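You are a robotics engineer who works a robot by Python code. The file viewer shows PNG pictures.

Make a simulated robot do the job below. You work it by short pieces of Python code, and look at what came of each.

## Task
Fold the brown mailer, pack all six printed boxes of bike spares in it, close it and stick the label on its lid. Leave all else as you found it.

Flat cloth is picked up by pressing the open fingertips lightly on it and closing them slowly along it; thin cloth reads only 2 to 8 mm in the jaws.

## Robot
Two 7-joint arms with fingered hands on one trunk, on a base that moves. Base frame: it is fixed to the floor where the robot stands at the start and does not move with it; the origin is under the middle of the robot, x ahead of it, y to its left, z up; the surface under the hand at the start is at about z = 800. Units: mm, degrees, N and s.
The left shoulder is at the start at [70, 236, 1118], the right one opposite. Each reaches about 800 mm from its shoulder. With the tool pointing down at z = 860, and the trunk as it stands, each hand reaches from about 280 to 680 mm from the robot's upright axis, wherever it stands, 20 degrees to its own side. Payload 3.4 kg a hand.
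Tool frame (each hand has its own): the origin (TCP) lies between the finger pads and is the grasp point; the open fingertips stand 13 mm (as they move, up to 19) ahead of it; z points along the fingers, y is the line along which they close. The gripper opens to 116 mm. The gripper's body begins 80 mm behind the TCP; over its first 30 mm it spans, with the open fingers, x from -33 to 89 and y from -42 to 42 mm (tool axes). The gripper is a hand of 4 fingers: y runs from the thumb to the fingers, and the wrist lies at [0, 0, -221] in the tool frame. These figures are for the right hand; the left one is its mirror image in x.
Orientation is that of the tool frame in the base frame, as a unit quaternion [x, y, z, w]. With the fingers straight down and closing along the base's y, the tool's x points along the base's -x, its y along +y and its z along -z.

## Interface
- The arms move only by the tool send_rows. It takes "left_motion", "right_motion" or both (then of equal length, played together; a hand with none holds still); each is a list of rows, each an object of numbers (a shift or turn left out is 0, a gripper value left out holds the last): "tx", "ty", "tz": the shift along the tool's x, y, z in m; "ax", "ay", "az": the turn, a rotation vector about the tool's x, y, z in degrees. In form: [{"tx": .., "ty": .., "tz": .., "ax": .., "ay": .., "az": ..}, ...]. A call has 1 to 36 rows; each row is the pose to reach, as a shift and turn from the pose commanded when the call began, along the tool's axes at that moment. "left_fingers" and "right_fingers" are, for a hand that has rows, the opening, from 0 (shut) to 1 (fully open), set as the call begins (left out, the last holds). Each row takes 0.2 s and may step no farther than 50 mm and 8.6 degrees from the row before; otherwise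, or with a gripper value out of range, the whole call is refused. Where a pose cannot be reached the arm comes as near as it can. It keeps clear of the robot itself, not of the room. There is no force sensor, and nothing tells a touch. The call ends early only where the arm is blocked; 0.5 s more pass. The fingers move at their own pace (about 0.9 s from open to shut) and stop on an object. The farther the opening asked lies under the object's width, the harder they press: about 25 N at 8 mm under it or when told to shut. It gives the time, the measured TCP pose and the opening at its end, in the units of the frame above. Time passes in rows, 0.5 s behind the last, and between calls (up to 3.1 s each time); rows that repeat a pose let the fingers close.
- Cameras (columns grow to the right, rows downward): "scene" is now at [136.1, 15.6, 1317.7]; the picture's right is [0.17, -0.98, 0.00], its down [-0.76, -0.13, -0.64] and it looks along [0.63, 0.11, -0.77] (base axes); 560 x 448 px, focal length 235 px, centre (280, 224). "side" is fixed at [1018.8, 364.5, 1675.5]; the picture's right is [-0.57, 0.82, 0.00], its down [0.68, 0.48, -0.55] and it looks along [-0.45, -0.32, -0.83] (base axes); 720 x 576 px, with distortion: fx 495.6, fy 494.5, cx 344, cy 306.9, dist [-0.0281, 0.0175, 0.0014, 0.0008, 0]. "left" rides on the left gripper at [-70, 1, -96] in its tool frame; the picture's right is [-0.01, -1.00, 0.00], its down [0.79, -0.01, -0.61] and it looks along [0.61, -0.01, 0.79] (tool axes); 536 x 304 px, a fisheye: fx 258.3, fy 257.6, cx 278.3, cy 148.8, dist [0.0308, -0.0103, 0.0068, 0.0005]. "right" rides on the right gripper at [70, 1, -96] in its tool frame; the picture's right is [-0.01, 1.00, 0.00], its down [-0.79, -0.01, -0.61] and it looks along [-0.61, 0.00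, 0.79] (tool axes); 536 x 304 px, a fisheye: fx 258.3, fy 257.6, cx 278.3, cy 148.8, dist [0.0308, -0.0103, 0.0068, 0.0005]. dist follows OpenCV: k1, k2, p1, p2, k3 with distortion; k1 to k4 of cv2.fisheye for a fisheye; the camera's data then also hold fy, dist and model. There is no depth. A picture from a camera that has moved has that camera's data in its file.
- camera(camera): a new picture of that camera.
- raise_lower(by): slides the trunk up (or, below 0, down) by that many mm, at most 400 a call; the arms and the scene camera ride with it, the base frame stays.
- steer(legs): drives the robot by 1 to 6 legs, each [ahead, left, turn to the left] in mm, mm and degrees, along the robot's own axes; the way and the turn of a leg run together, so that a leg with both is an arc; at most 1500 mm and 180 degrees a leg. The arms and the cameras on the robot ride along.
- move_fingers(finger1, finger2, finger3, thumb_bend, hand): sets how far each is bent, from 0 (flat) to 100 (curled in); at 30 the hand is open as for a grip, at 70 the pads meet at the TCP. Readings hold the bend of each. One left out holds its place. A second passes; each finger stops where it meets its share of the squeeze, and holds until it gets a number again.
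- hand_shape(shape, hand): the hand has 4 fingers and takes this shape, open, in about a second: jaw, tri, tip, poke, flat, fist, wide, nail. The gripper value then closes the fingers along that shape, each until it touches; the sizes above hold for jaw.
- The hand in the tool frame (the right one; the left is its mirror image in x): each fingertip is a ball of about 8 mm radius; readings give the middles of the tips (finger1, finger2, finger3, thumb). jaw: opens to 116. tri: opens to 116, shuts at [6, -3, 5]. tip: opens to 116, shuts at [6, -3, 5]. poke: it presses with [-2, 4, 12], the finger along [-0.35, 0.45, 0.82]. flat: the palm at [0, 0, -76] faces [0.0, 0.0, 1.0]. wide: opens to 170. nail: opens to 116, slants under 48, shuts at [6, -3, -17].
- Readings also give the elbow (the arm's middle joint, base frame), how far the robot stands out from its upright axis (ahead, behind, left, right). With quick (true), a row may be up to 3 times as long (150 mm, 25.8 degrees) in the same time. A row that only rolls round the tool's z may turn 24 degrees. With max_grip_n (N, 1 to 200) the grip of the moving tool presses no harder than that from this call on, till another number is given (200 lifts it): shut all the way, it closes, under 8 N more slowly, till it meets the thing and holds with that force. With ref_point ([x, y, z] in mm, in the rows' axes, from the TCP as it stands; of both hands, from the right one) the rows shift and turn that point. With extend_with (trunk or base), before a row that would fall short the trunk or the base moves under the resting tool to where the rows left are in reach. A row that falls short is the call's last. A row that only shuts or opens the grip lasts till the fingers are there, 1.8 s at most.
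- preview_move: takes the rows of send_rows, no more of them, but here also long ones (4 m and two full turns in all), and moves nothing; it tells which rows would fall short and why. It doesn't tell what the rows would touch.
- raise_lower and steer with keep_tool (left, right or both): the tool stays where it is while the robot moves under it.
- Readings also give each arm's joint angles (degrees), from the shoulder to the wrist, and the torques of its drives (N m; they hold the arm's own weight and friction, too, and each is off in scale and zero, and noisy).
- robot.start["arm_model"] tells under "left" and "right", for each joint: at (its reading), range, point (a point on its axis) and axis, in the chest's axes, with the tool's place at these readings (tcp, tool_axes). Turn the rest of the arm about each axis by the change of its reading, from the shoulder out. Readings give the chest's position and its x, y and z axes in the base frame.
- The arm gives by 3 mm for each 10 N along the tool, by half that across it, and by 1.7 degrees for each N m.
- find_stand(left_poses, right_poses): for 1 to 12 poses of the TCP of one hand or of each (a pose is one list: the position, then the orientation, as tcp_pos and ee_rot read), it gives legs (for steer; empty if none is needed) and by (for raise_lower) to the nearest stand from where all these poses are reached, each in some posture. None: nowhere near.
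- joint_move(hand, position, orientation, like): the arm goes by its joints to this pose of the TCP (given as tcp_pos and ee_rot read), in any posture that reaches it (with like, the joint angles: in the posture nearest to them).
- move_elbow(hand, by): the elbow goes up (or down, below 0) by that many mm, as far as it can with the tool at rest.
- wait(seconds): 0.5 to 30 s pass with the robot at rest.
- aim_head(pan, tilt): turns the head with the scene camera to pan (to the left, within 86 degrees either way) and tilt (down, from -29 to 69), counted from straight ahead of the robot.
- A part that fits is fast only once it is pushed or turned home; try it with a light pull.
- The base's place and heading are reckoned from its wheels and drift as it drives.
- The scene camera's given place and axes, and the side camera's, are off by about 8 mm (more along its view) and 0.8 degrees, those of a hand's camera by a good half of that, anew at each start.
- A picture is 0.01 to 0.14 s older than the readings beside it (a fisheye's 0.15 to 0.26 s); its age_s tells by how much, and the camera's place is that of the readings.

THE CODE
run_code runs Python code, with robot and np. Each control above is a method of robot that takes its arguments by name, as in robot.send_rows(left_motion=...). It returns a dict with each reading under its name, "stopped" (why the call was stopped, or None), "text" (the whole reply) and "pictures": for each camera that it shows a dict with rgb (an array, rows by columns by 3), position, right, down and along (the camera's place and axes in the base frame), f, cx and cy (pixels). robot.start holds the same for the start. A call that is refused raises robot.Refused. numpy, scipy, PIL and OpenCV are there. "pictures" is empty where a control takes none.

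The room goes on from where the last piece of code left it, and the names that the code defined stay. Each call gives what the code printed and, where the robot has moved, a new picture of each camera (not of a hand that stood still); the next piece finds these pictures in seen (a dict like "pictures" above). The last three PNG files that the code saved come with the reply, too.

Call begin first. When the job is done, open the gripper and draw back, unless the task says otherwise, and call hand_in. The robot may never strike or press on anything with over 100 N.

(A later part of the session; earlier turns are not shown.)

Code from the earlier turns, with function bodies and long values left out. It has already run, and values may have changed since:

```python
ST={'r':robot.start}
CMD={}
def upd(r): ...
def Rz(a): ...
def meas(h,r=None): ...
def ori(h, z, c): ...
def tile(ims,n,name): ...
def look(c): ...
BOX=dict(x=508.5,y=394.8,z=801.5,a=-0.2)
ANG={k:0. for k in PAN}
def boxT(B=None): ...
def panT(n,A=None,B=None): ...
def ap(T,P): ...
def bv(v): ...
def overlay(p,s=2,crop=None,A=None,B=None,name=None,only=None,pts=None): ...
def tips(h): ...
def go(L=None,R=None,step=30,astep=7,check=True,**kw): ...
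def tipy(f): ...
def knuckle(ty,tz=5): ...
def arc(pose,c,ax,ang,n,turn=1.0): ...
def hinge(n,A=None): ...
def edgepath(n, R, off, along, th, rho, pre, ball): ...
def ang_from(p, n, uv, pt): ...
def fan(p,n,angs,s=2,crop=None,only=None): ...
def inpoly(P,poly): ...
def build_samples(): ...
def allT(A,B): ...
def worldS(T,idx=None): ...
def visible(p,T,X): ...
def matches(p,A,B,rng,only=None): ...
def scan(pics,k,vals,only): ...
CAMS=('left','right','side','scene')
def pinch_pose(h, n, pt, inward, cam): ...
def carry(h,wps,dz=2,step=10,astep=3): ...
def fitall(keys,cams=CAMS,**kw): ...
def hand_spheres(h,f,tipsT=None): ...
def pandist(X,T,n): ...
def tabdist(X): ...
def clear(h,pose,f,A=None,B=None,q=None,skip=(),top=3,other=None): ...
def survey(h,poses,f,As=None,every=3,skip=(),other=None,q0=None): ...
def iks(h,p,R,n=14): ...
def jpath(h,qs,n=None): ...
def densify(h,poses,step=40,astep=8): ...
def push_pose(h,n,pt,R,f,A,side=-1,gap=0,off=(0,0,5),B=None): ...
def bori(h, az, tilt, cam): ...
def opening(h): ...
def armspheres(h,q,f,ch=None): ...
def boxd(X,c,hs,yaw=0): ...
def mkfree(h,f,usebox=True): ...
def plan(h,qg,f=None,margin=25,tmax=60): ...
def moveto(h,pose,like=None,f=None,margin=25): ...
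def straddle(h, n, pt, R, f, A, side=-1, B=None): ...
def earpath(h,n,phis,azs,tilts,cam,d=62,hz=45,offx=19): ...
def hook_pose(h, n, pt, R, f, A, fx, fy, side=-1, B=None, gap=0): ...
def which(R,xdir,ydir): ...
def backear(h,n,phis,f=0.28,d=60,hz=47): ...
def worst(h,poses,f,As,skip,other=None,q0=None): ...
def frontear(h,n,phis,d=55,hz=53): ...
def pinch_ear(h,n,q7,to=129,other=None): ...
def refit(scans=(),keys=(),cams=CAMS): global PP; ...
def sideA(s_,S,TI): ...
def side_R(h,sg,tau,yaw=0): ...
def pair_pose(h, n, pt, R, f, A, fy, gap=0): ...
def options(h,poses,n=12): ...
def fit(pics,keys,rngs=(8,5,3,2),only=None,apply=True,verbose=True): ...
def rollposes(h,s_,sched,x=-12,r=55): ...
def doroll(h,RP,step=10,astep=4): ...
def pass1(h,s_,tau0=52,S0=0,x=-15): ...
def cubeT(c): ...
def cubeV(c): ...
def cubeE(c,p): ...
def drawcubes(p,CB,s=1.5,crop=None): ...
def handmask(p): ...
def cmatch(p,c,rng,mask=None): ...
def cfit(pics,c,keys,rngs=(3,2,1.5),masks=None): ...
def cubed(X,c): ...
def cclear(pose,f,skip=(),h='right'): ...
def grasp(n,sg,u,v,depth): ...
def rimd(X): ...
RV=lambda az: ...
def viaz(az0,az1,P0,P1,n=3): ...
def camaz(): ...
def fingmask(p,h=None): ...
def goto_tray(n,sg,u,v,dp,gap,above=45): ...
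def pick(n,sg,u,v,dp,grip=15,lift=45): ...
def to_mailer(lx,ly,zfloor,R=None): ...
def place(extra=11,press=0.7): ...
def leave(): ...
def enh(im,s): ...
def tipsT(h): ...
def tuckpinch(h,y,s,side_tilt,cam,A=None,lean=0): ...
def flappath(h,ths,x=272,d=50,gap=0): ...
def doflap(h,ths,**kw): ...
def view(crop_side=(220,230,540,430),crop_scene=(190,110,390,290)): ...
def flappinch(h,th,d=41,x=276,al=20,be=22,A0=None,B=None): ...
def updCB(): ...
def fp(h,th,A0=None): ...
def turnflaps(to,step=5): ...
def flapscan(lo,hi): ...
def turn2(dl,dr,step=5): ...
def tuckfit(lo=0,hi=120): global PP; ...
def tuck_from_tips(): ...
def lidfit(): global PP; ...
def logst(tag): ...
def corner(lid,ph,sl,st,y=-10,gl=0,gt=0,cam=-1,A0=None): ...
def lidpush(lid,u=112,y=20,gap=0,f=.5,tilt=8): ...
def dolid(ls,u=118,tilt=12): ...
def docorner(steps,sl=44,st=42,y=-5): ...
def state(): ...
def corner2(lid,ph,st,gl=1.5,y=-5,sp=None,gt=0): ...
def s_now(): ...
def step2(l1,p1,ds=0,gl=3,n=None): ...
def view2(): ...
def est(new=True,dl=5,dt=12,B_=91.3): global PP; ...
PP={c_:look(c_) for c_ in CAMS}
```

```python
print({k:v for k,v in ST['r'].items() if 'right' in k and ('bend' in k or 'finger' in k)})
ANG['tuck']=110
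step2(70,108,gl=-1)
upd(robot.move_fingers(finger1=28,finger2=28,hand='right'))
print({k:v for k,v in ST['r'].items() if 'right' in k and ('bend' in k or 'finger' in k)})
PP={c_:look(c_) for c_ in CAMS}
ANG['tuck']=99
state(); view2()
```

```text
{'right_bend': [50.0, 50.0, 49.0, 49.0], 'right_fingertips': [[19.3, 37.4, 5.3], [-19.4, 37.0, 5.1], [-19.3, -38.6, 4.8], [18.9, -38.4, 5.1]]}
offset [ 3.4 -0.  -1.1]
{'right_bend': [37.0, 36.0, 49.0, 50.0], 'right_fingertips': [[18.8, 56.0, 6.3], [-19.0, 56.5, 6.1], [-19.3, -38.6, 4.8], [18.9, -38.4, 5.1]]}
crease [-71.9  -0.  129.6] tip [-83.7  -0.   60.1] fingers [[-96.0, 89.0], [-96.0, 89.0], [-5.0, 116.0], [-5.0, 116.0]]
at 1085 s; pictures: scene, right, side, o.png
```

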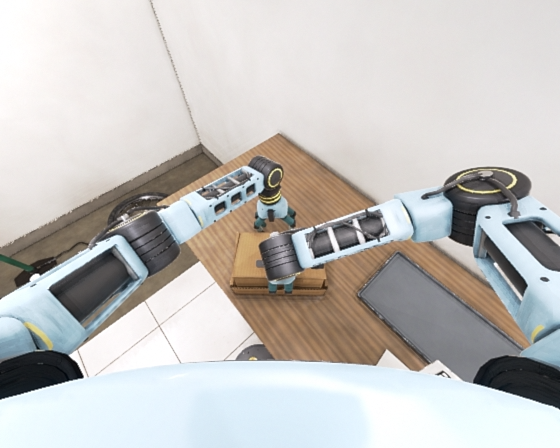

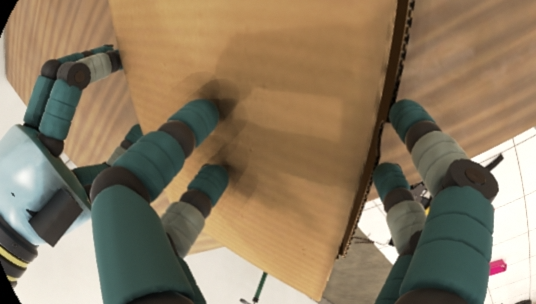

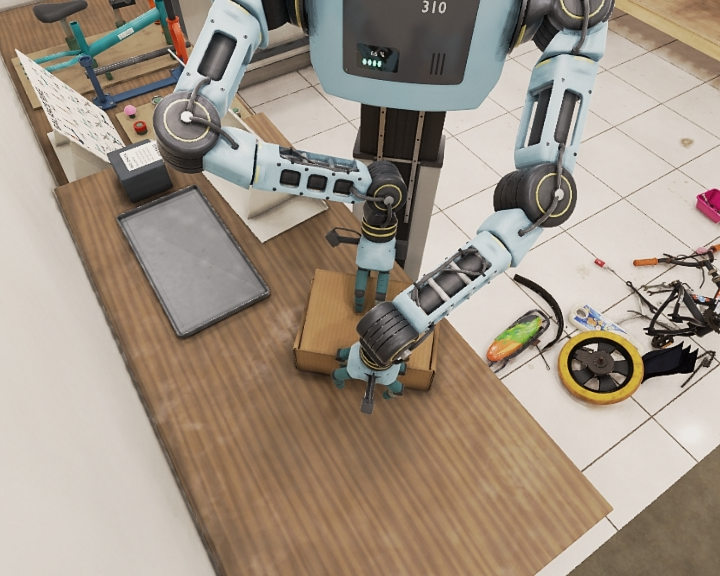

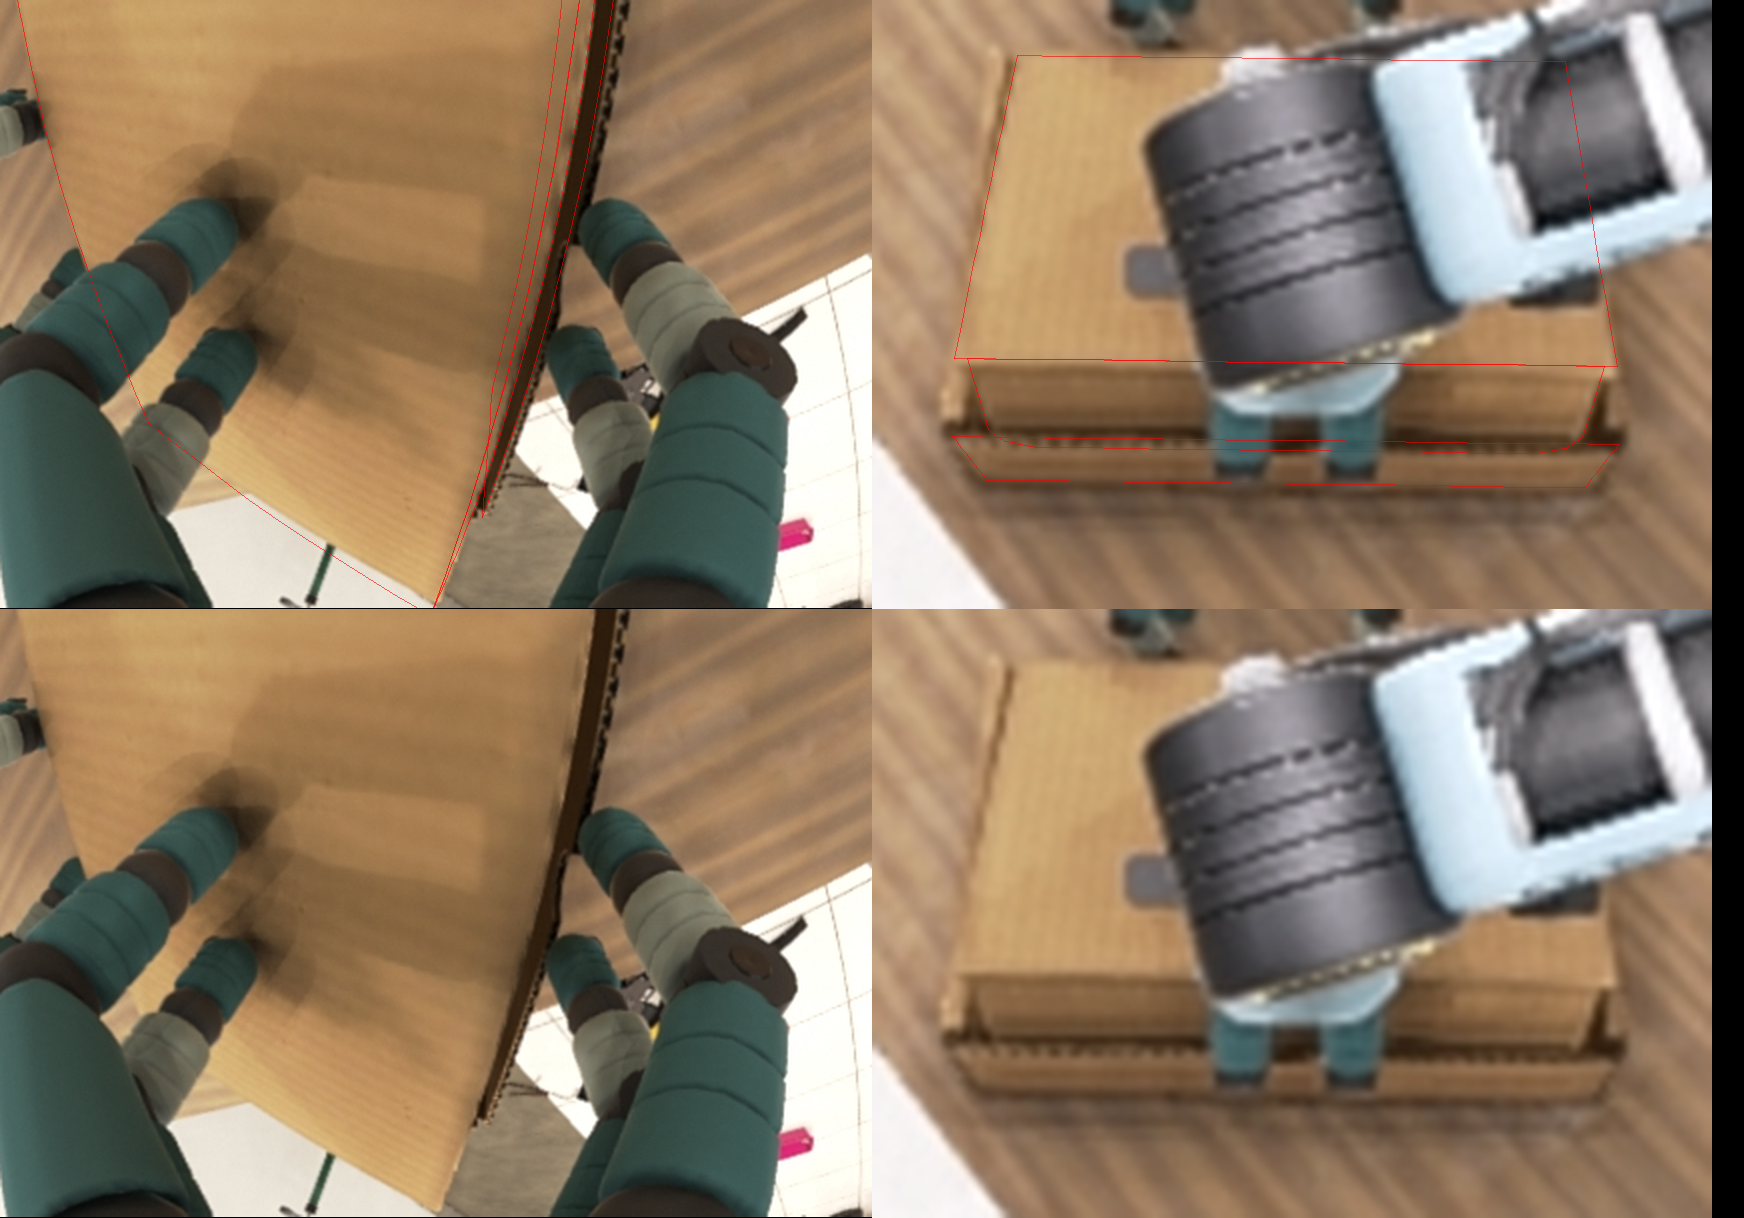

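```python
upd(robot.wait(seconds=.5))
print(ST['r']['right_bend'],ST['r']['right_fingertips'])
BL=np.array([0,-38.5,5.])
def lidball(l,u,gl=0,y=-5):
    A=dict(ANG);A['lid']=l; return ap(panT('lid',A),[159.5+u,y,-(9+gl)])
b=CMD['right'][0]+CMD['right'][1].apply(BL); bm=tips('right')[2:].mean(0)
print('cmd ball',ap(np.linalg.inv(boxT()),b),'meas',ap(np.linalg.inv(boxT()),bm), 'lid coords',ap(np.linalg.inv(panT('lid')),bm))
U0=ap(np.linalg.inv(panT('lid')),b)[0]-159.5
zc=CMD['right'][1].apply([0,0,1]); t0=np.degrees(np.arctan2(zc@bv([1,0,0]),-zc[2])); print('tilt',t0,U0)
def presspose(l,t,gl=0):
    R=ori('right',bv([np.sin(np.radians(t)),0,-np.cos(np.radians(t))]),bv([0,-1,0]))
    return (lidball(l,U0,gl)-R.apply(BL),R)
ps=[presspose(l,t) for l,t in zip(np.linspace(70,82,7),np.linspace(t0,5,7))]
print(np.linalg.norm(ps[0][0]-CMD['right'][0]))
go(R=ps[1:],step=6,astep=4); ANG.update(lid=82,tuck=95); upd(robot.wait(seconds=.5))
PP={c_:look(c_) for c_ in CAMS}
state(); view2()
```

```text
[32.0, 32.0, 49.0, 50.0] [[19.5, 62.7, 4.8], [-18.9, 62.8, 5.2], [-19.3, -38.6, 4.8], [18.9, -38.4, 5.1]]
cmd ball [ -4.24  -5.   115.78] meas [ -5.15  -2.93 116.2 ] lid coords [251.51  -2.93  -8.68]
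tilt 15.994771696882731 91.01620782214263
0.42574371851121023
crease [-79.2   0.   97.1] tip [-81.3   0.   26.6] fingers [[-118.0, 92.0], [-118.0, 93.0], [-12.0, 102.0], [-12.0, 102.0]]
at 1088 s; pictures: scene, right, side, o.png
```

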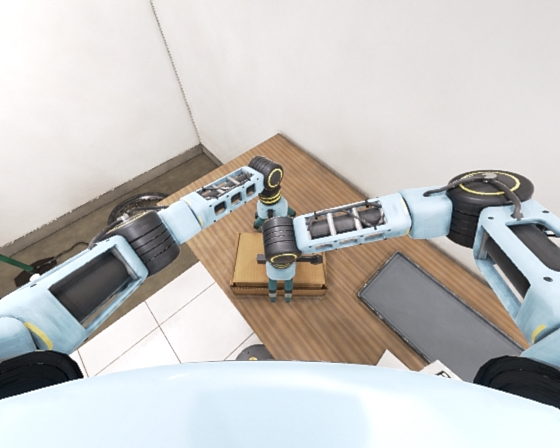

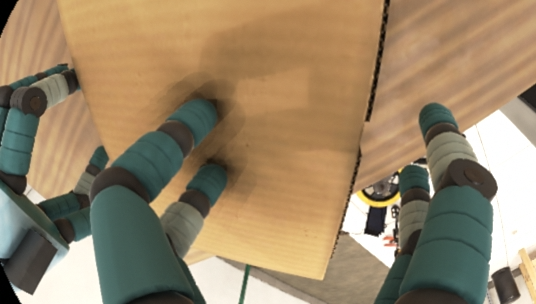

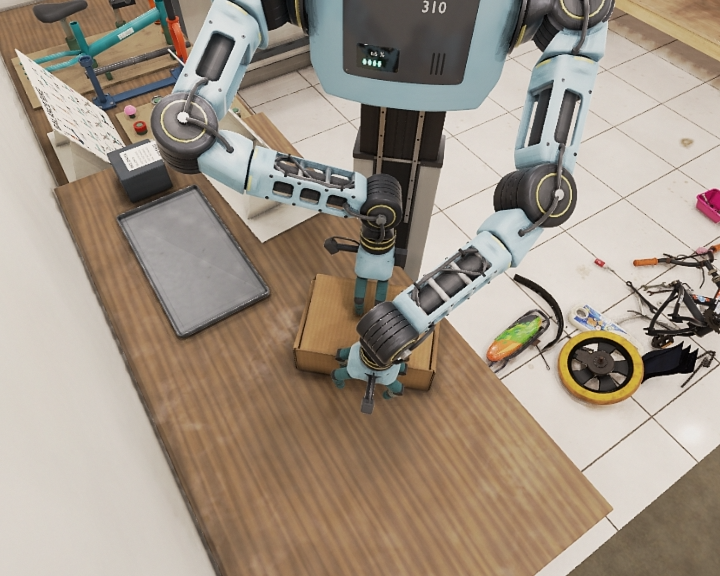

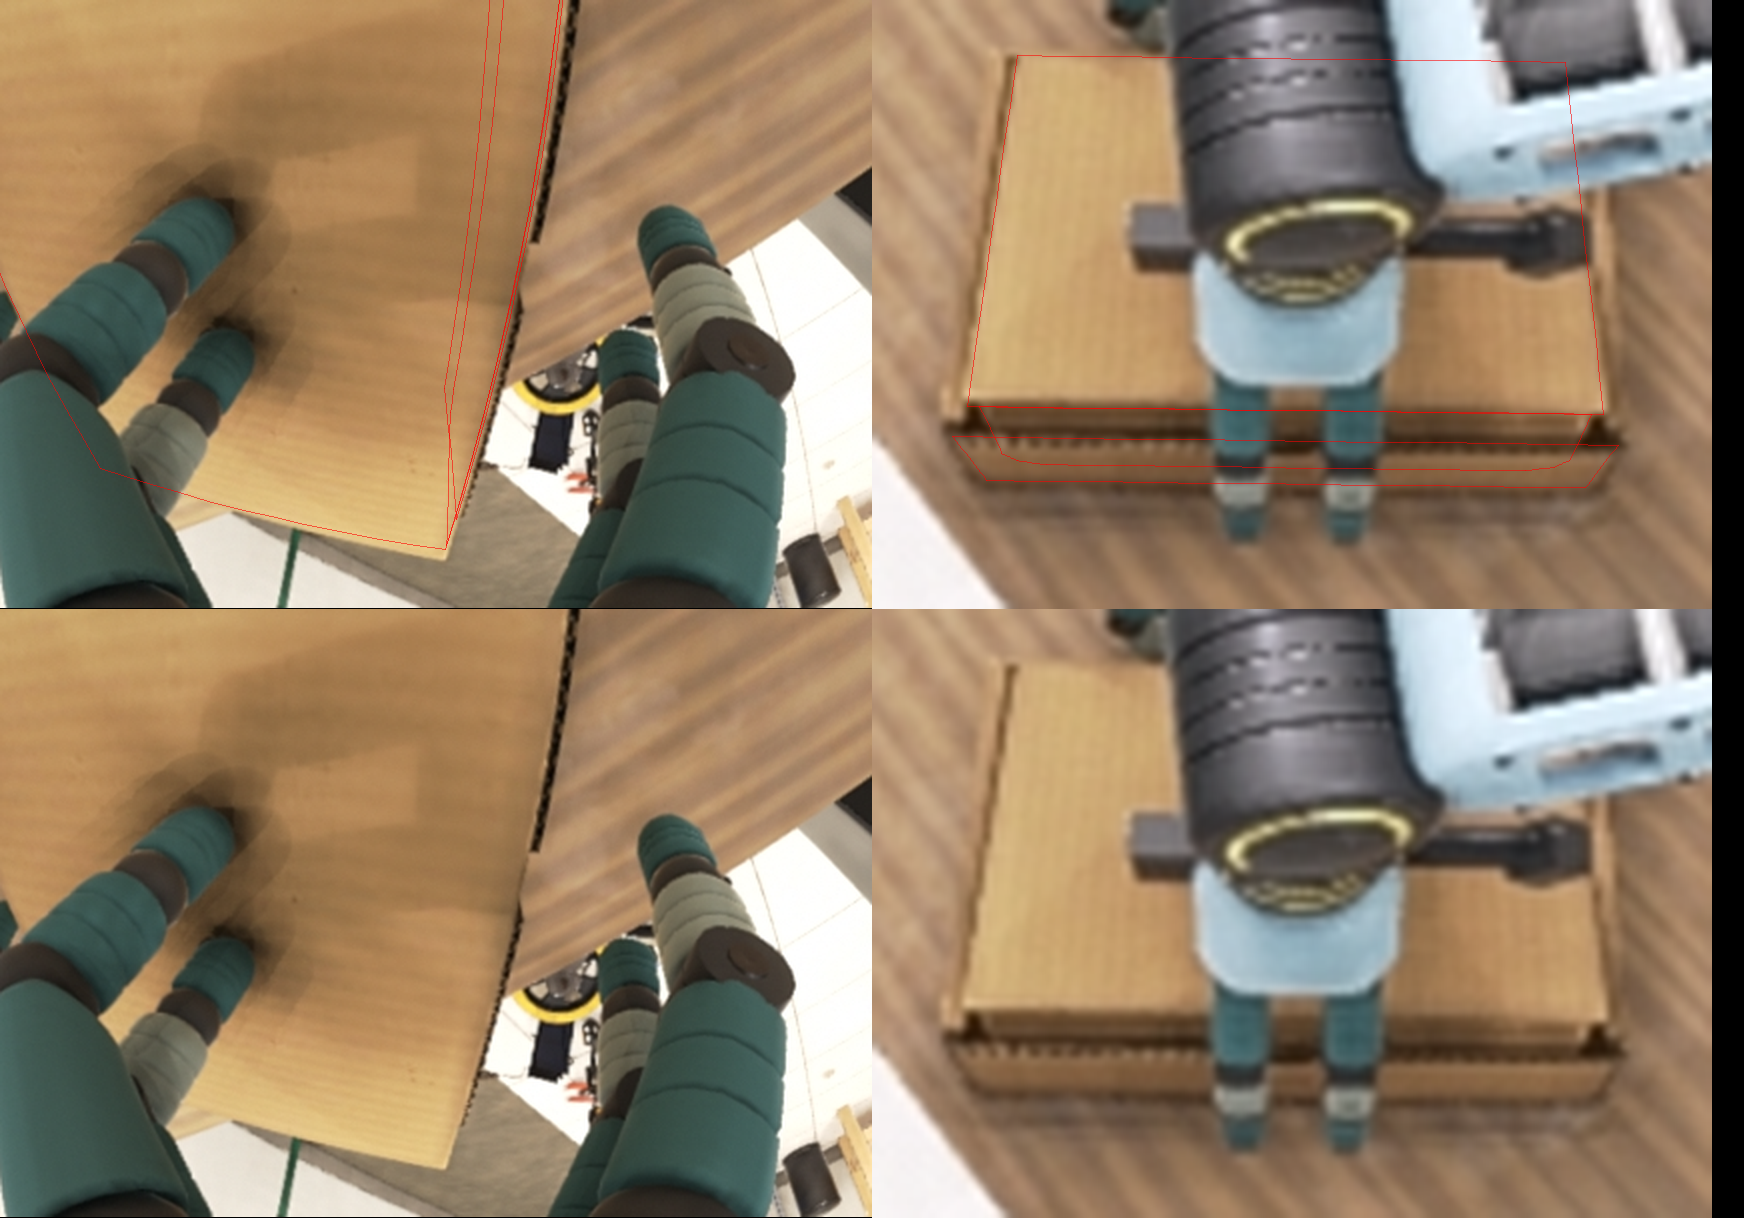

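```python
def lag():
    b=CMD['right'][0]+CMD['right'][1].apply(BL); bm=tips('right')[2:].mean(0); T=np.linalg.inv(boxT())
    print('cmd',ap(T,b).round(1),'meas',ap(T,bm).round(1),'tq',np.round(ST['r']['right_torques'],1) if 'right_torques' in ST['r'] else [k for k in ST['r'] if 'torq' in k], ST['r']['right_bend'])
lag()
for l,t in [(85,3),(88,1),(89.5,0)]:
    go(R=[presspose(l,t)],step=3,astep=2); ANG.update(lid=l,tuck=92); lag()
PP={c_:look(c_) for c_ in CAMS}
state(); view2()
```

```text
cmd [-10.1  -5.   98. ] meas [-11.7  -5.1 101.9] tq ['left_joint torques', 'right_joint torques'] [28.0, 28.0, 49.0, 49.0]
cmd [-11.   -5.   93.3] meas [-12.8  -3.6  94.1] tq ['left_joint torques', 'right_joint torques'] [28.0, 28.0, 49.0, 49.0]
cmd [-11.7  -5.   88.6] meas [-12.8  -3.2  90. ] tq ['left_joint torques', 'right_joint torques'] [28.0, 28.0, 49.0, 49.0]
cmd [-11.9  -5.   86.2] meas [-11.8  -4.1  87.8] tq ['left_joint torques', 'right_joint torques'] [28.0, 28.0, 49.0, 49.0]
crease [-80.3   0.   76.3] tip [-76.8   0.    5.8] fingers [[-118.0, 88.0], [-118.0, 88.0], [-12.0, 88.0], [-12.0, 87.0]]
at 1090 s; pictures: scene, right, side, o.png
```

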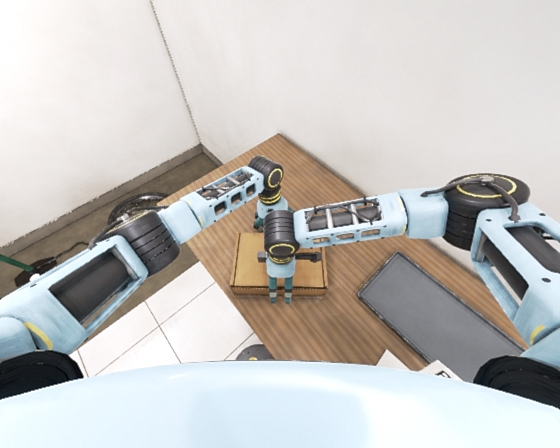

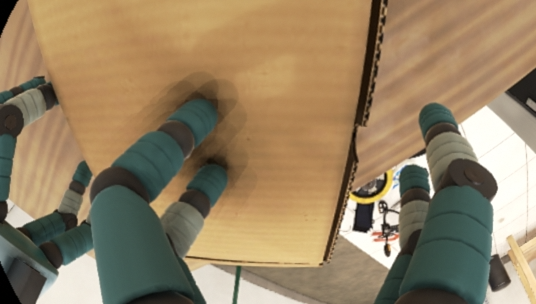

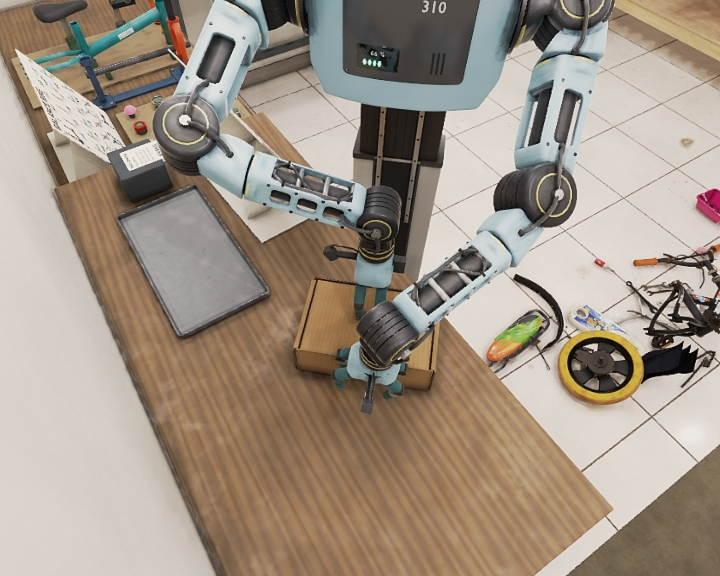

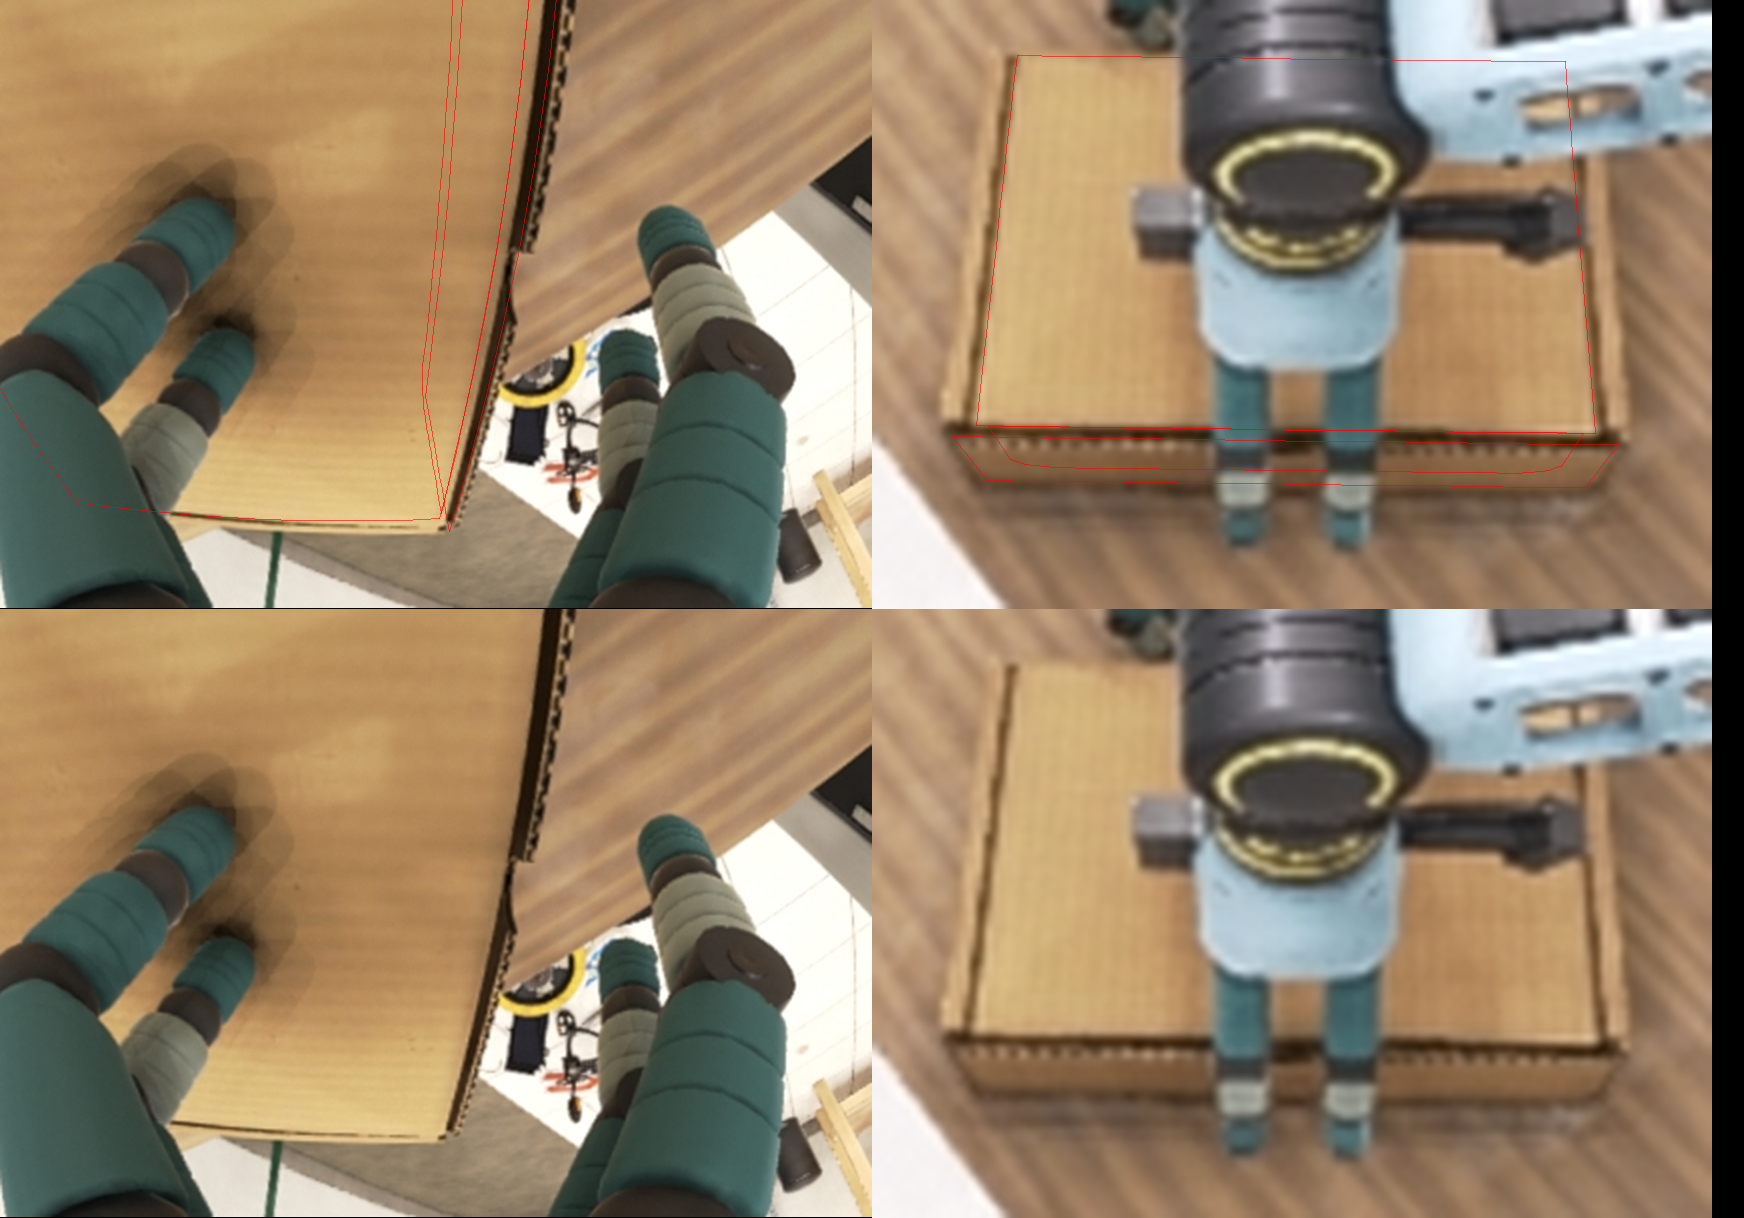

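```python
for l,t in [(90.5,0),(91.5,0),(92.5,0)]:
    go(R=[presspose(l,t)],step=3,astep=2); upd(robot.wait(seconds=.5)); lag(); print(np.round(ST['r']['right_joint torques'],1))
P_dn={c_:look(c_) for c_ in ['scene','right']}
p,R=presspose(89,0)
go(R=[(p,R),(p+[0,0,14],R)],step=2,astep=2); upd(robot.wait(seconds=1.5)); lag(); print(np.round(ST['r']['right_joint torques'],1))
PP={c_:look(c_) for c_ in CAMS}
ANG.update(lid=88.7,tuck=90)
tile([overlay(P_dn['right'],2,(100,0,536,304),only=[]),overlay(P_dn['scene'],7,(220,225,340,312),only=[]),overlay(PP['right'],2,(100,0,536,304),only=[]),overlay(PP['scene'],7,(220,225,340,312),only=[])],2,'o.png')
```

```text
cmd [-12.   -5.   84.6] meas [-12.7  -4.7  85.9] tq ['left_joint torques', 'right_joint torques'] [28.0, 28.0, 49.0, 49.0]
[ 8.7 -1.   4.3  1.   0.2 -0.   0. ]
cmd [-12.1  -5.   83. ] meas [-13.   -3.9  86.2] tq ['left_joint torques', 'right_joint torques'] [28.0, 28.0, 49.0, 49.0]
[ 8.6 -1.1  3.6  0.7  0.2  0.   0. ]
cmd [-12.2  -5.   81.4] meas [-12.9  -4.1  86.3] tq ['left_joint torques', 'right_joint torques'] [28.0, 28.0, 50.0, 49.0]
[ 7.7 -1.1  3.   0.6  0.2  0.1  0. ]
cmd [-11.8  -5.  101. ] meas [-13.4  -4.1 102.4] tq ['left_joint torques', 'right_joint torques'] [28.0, 28.0, 50.0, 50.0]
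[ 9.7 -1.1  4.9  0.9 -0.  -0.   0. ]
at 1097 s; pictures: scene, right, side, o.png
```

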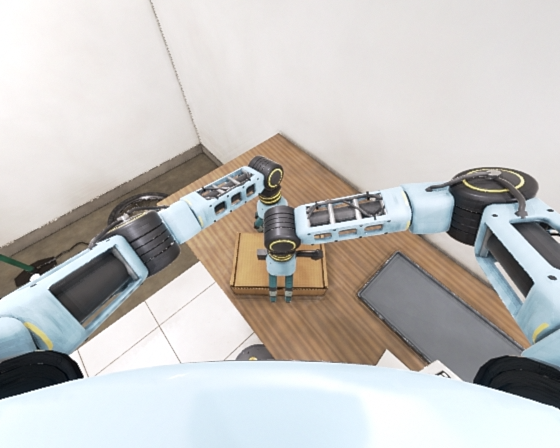

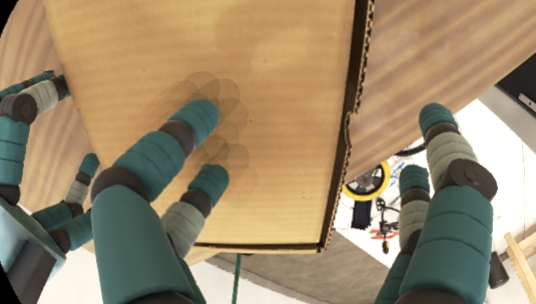

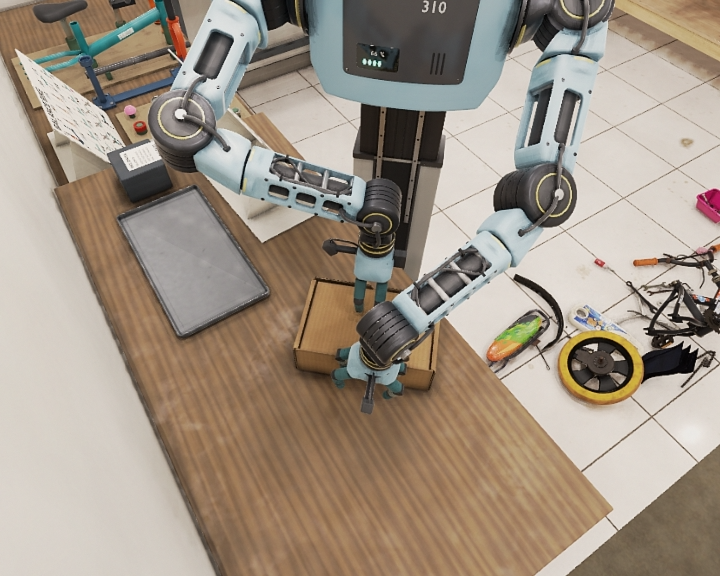

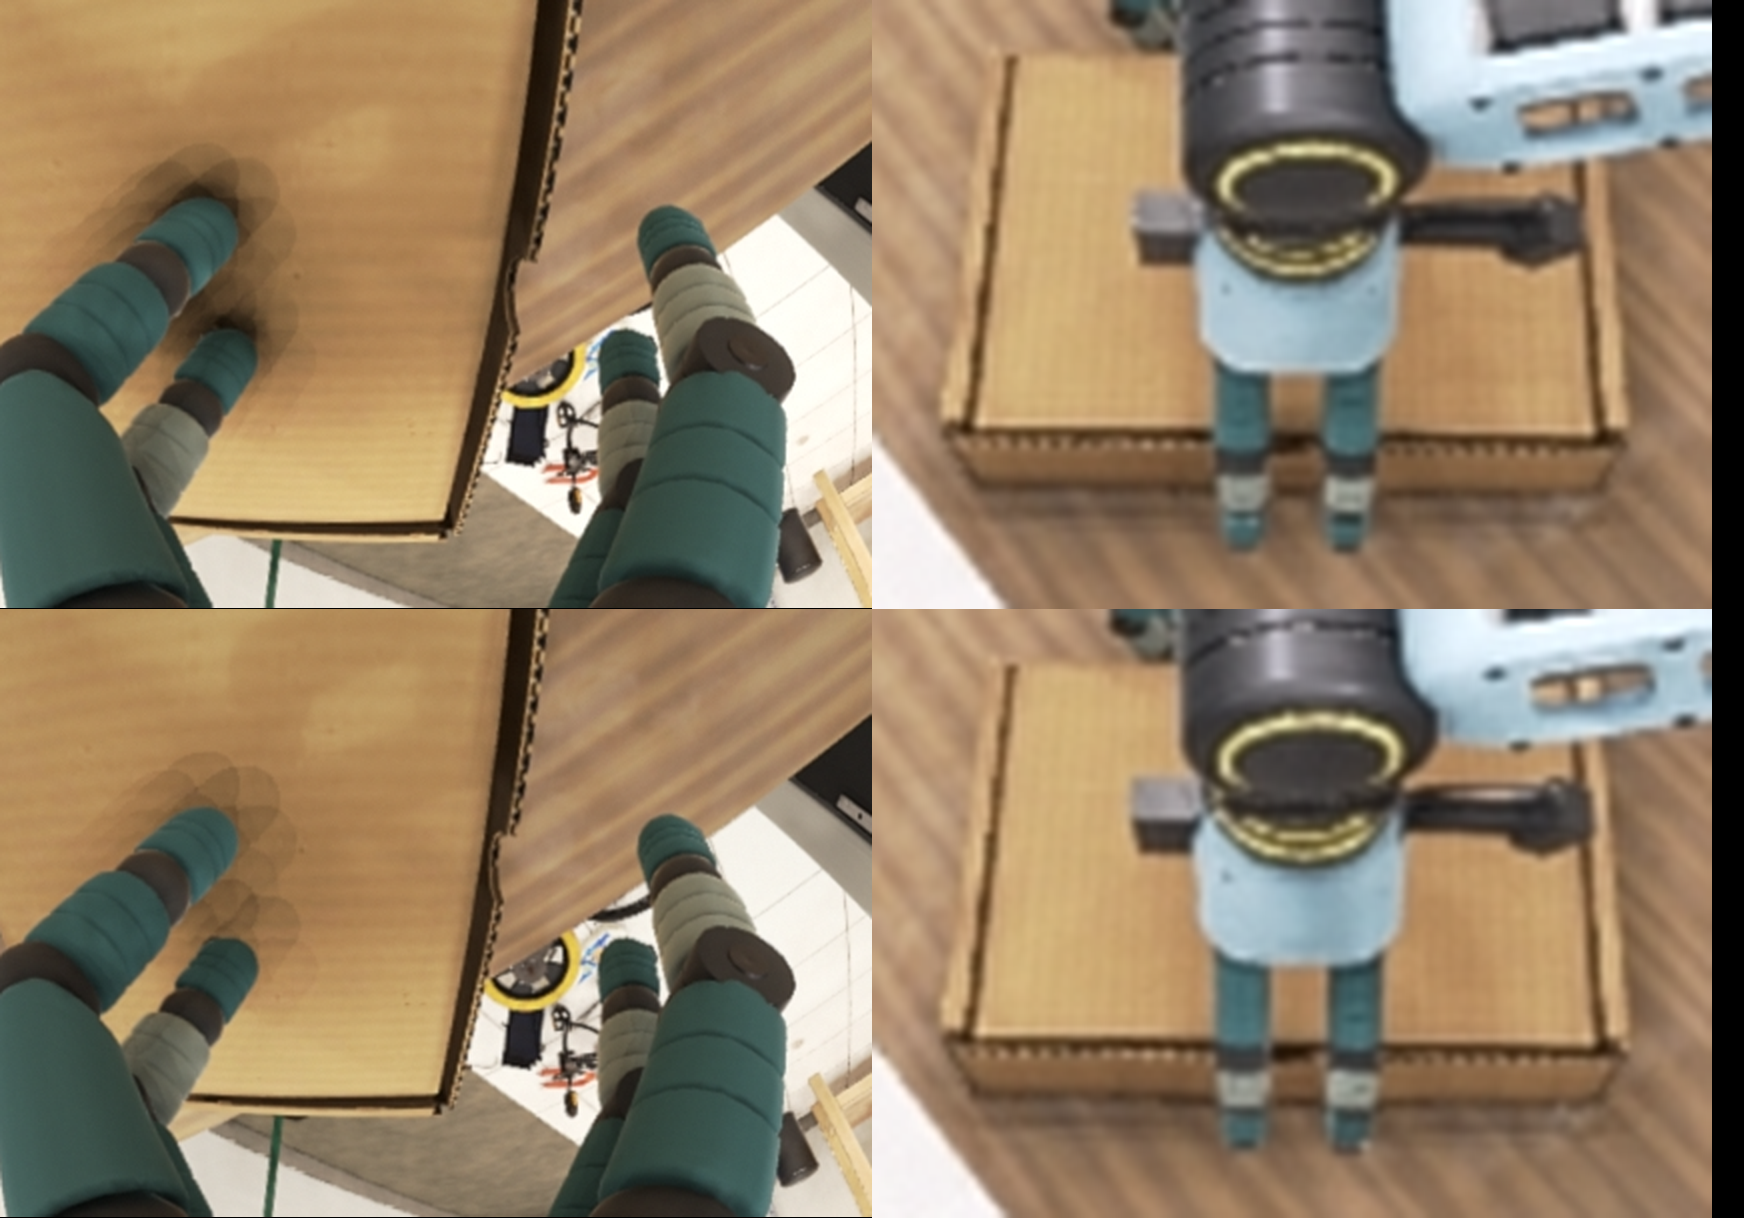

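```python
pl,Rl=CMD['left']; pr,Rr=CMD['right']
print(ap(np.linalg.inv(boxT()),tips('left')).round(0), pl, pr)
go(L=[(pl+bv([20,0,5]),Rl),(pl+bv([30,0,90]),Rl)],R=[(pr+[0,0,20],Rr),(pr+[0,0,80],Rr)],step=15,rf=.6)
upd(robot.wait(seconds=1))
ANG.update(lid=89.7,tuck=89)
PP={c_:look(c_) for c_ in CAMS}
view()
```

```text
[[126.  53.  47.]
 [ 88.  53.  50.]
 [ 88. -32.  60.]
 [124. -33.  58.]] [539.9  449.85 859.22] [448.38 317.55 907.5 ]
at 1101 s; pictures: scene, right, left, side, o.png
```

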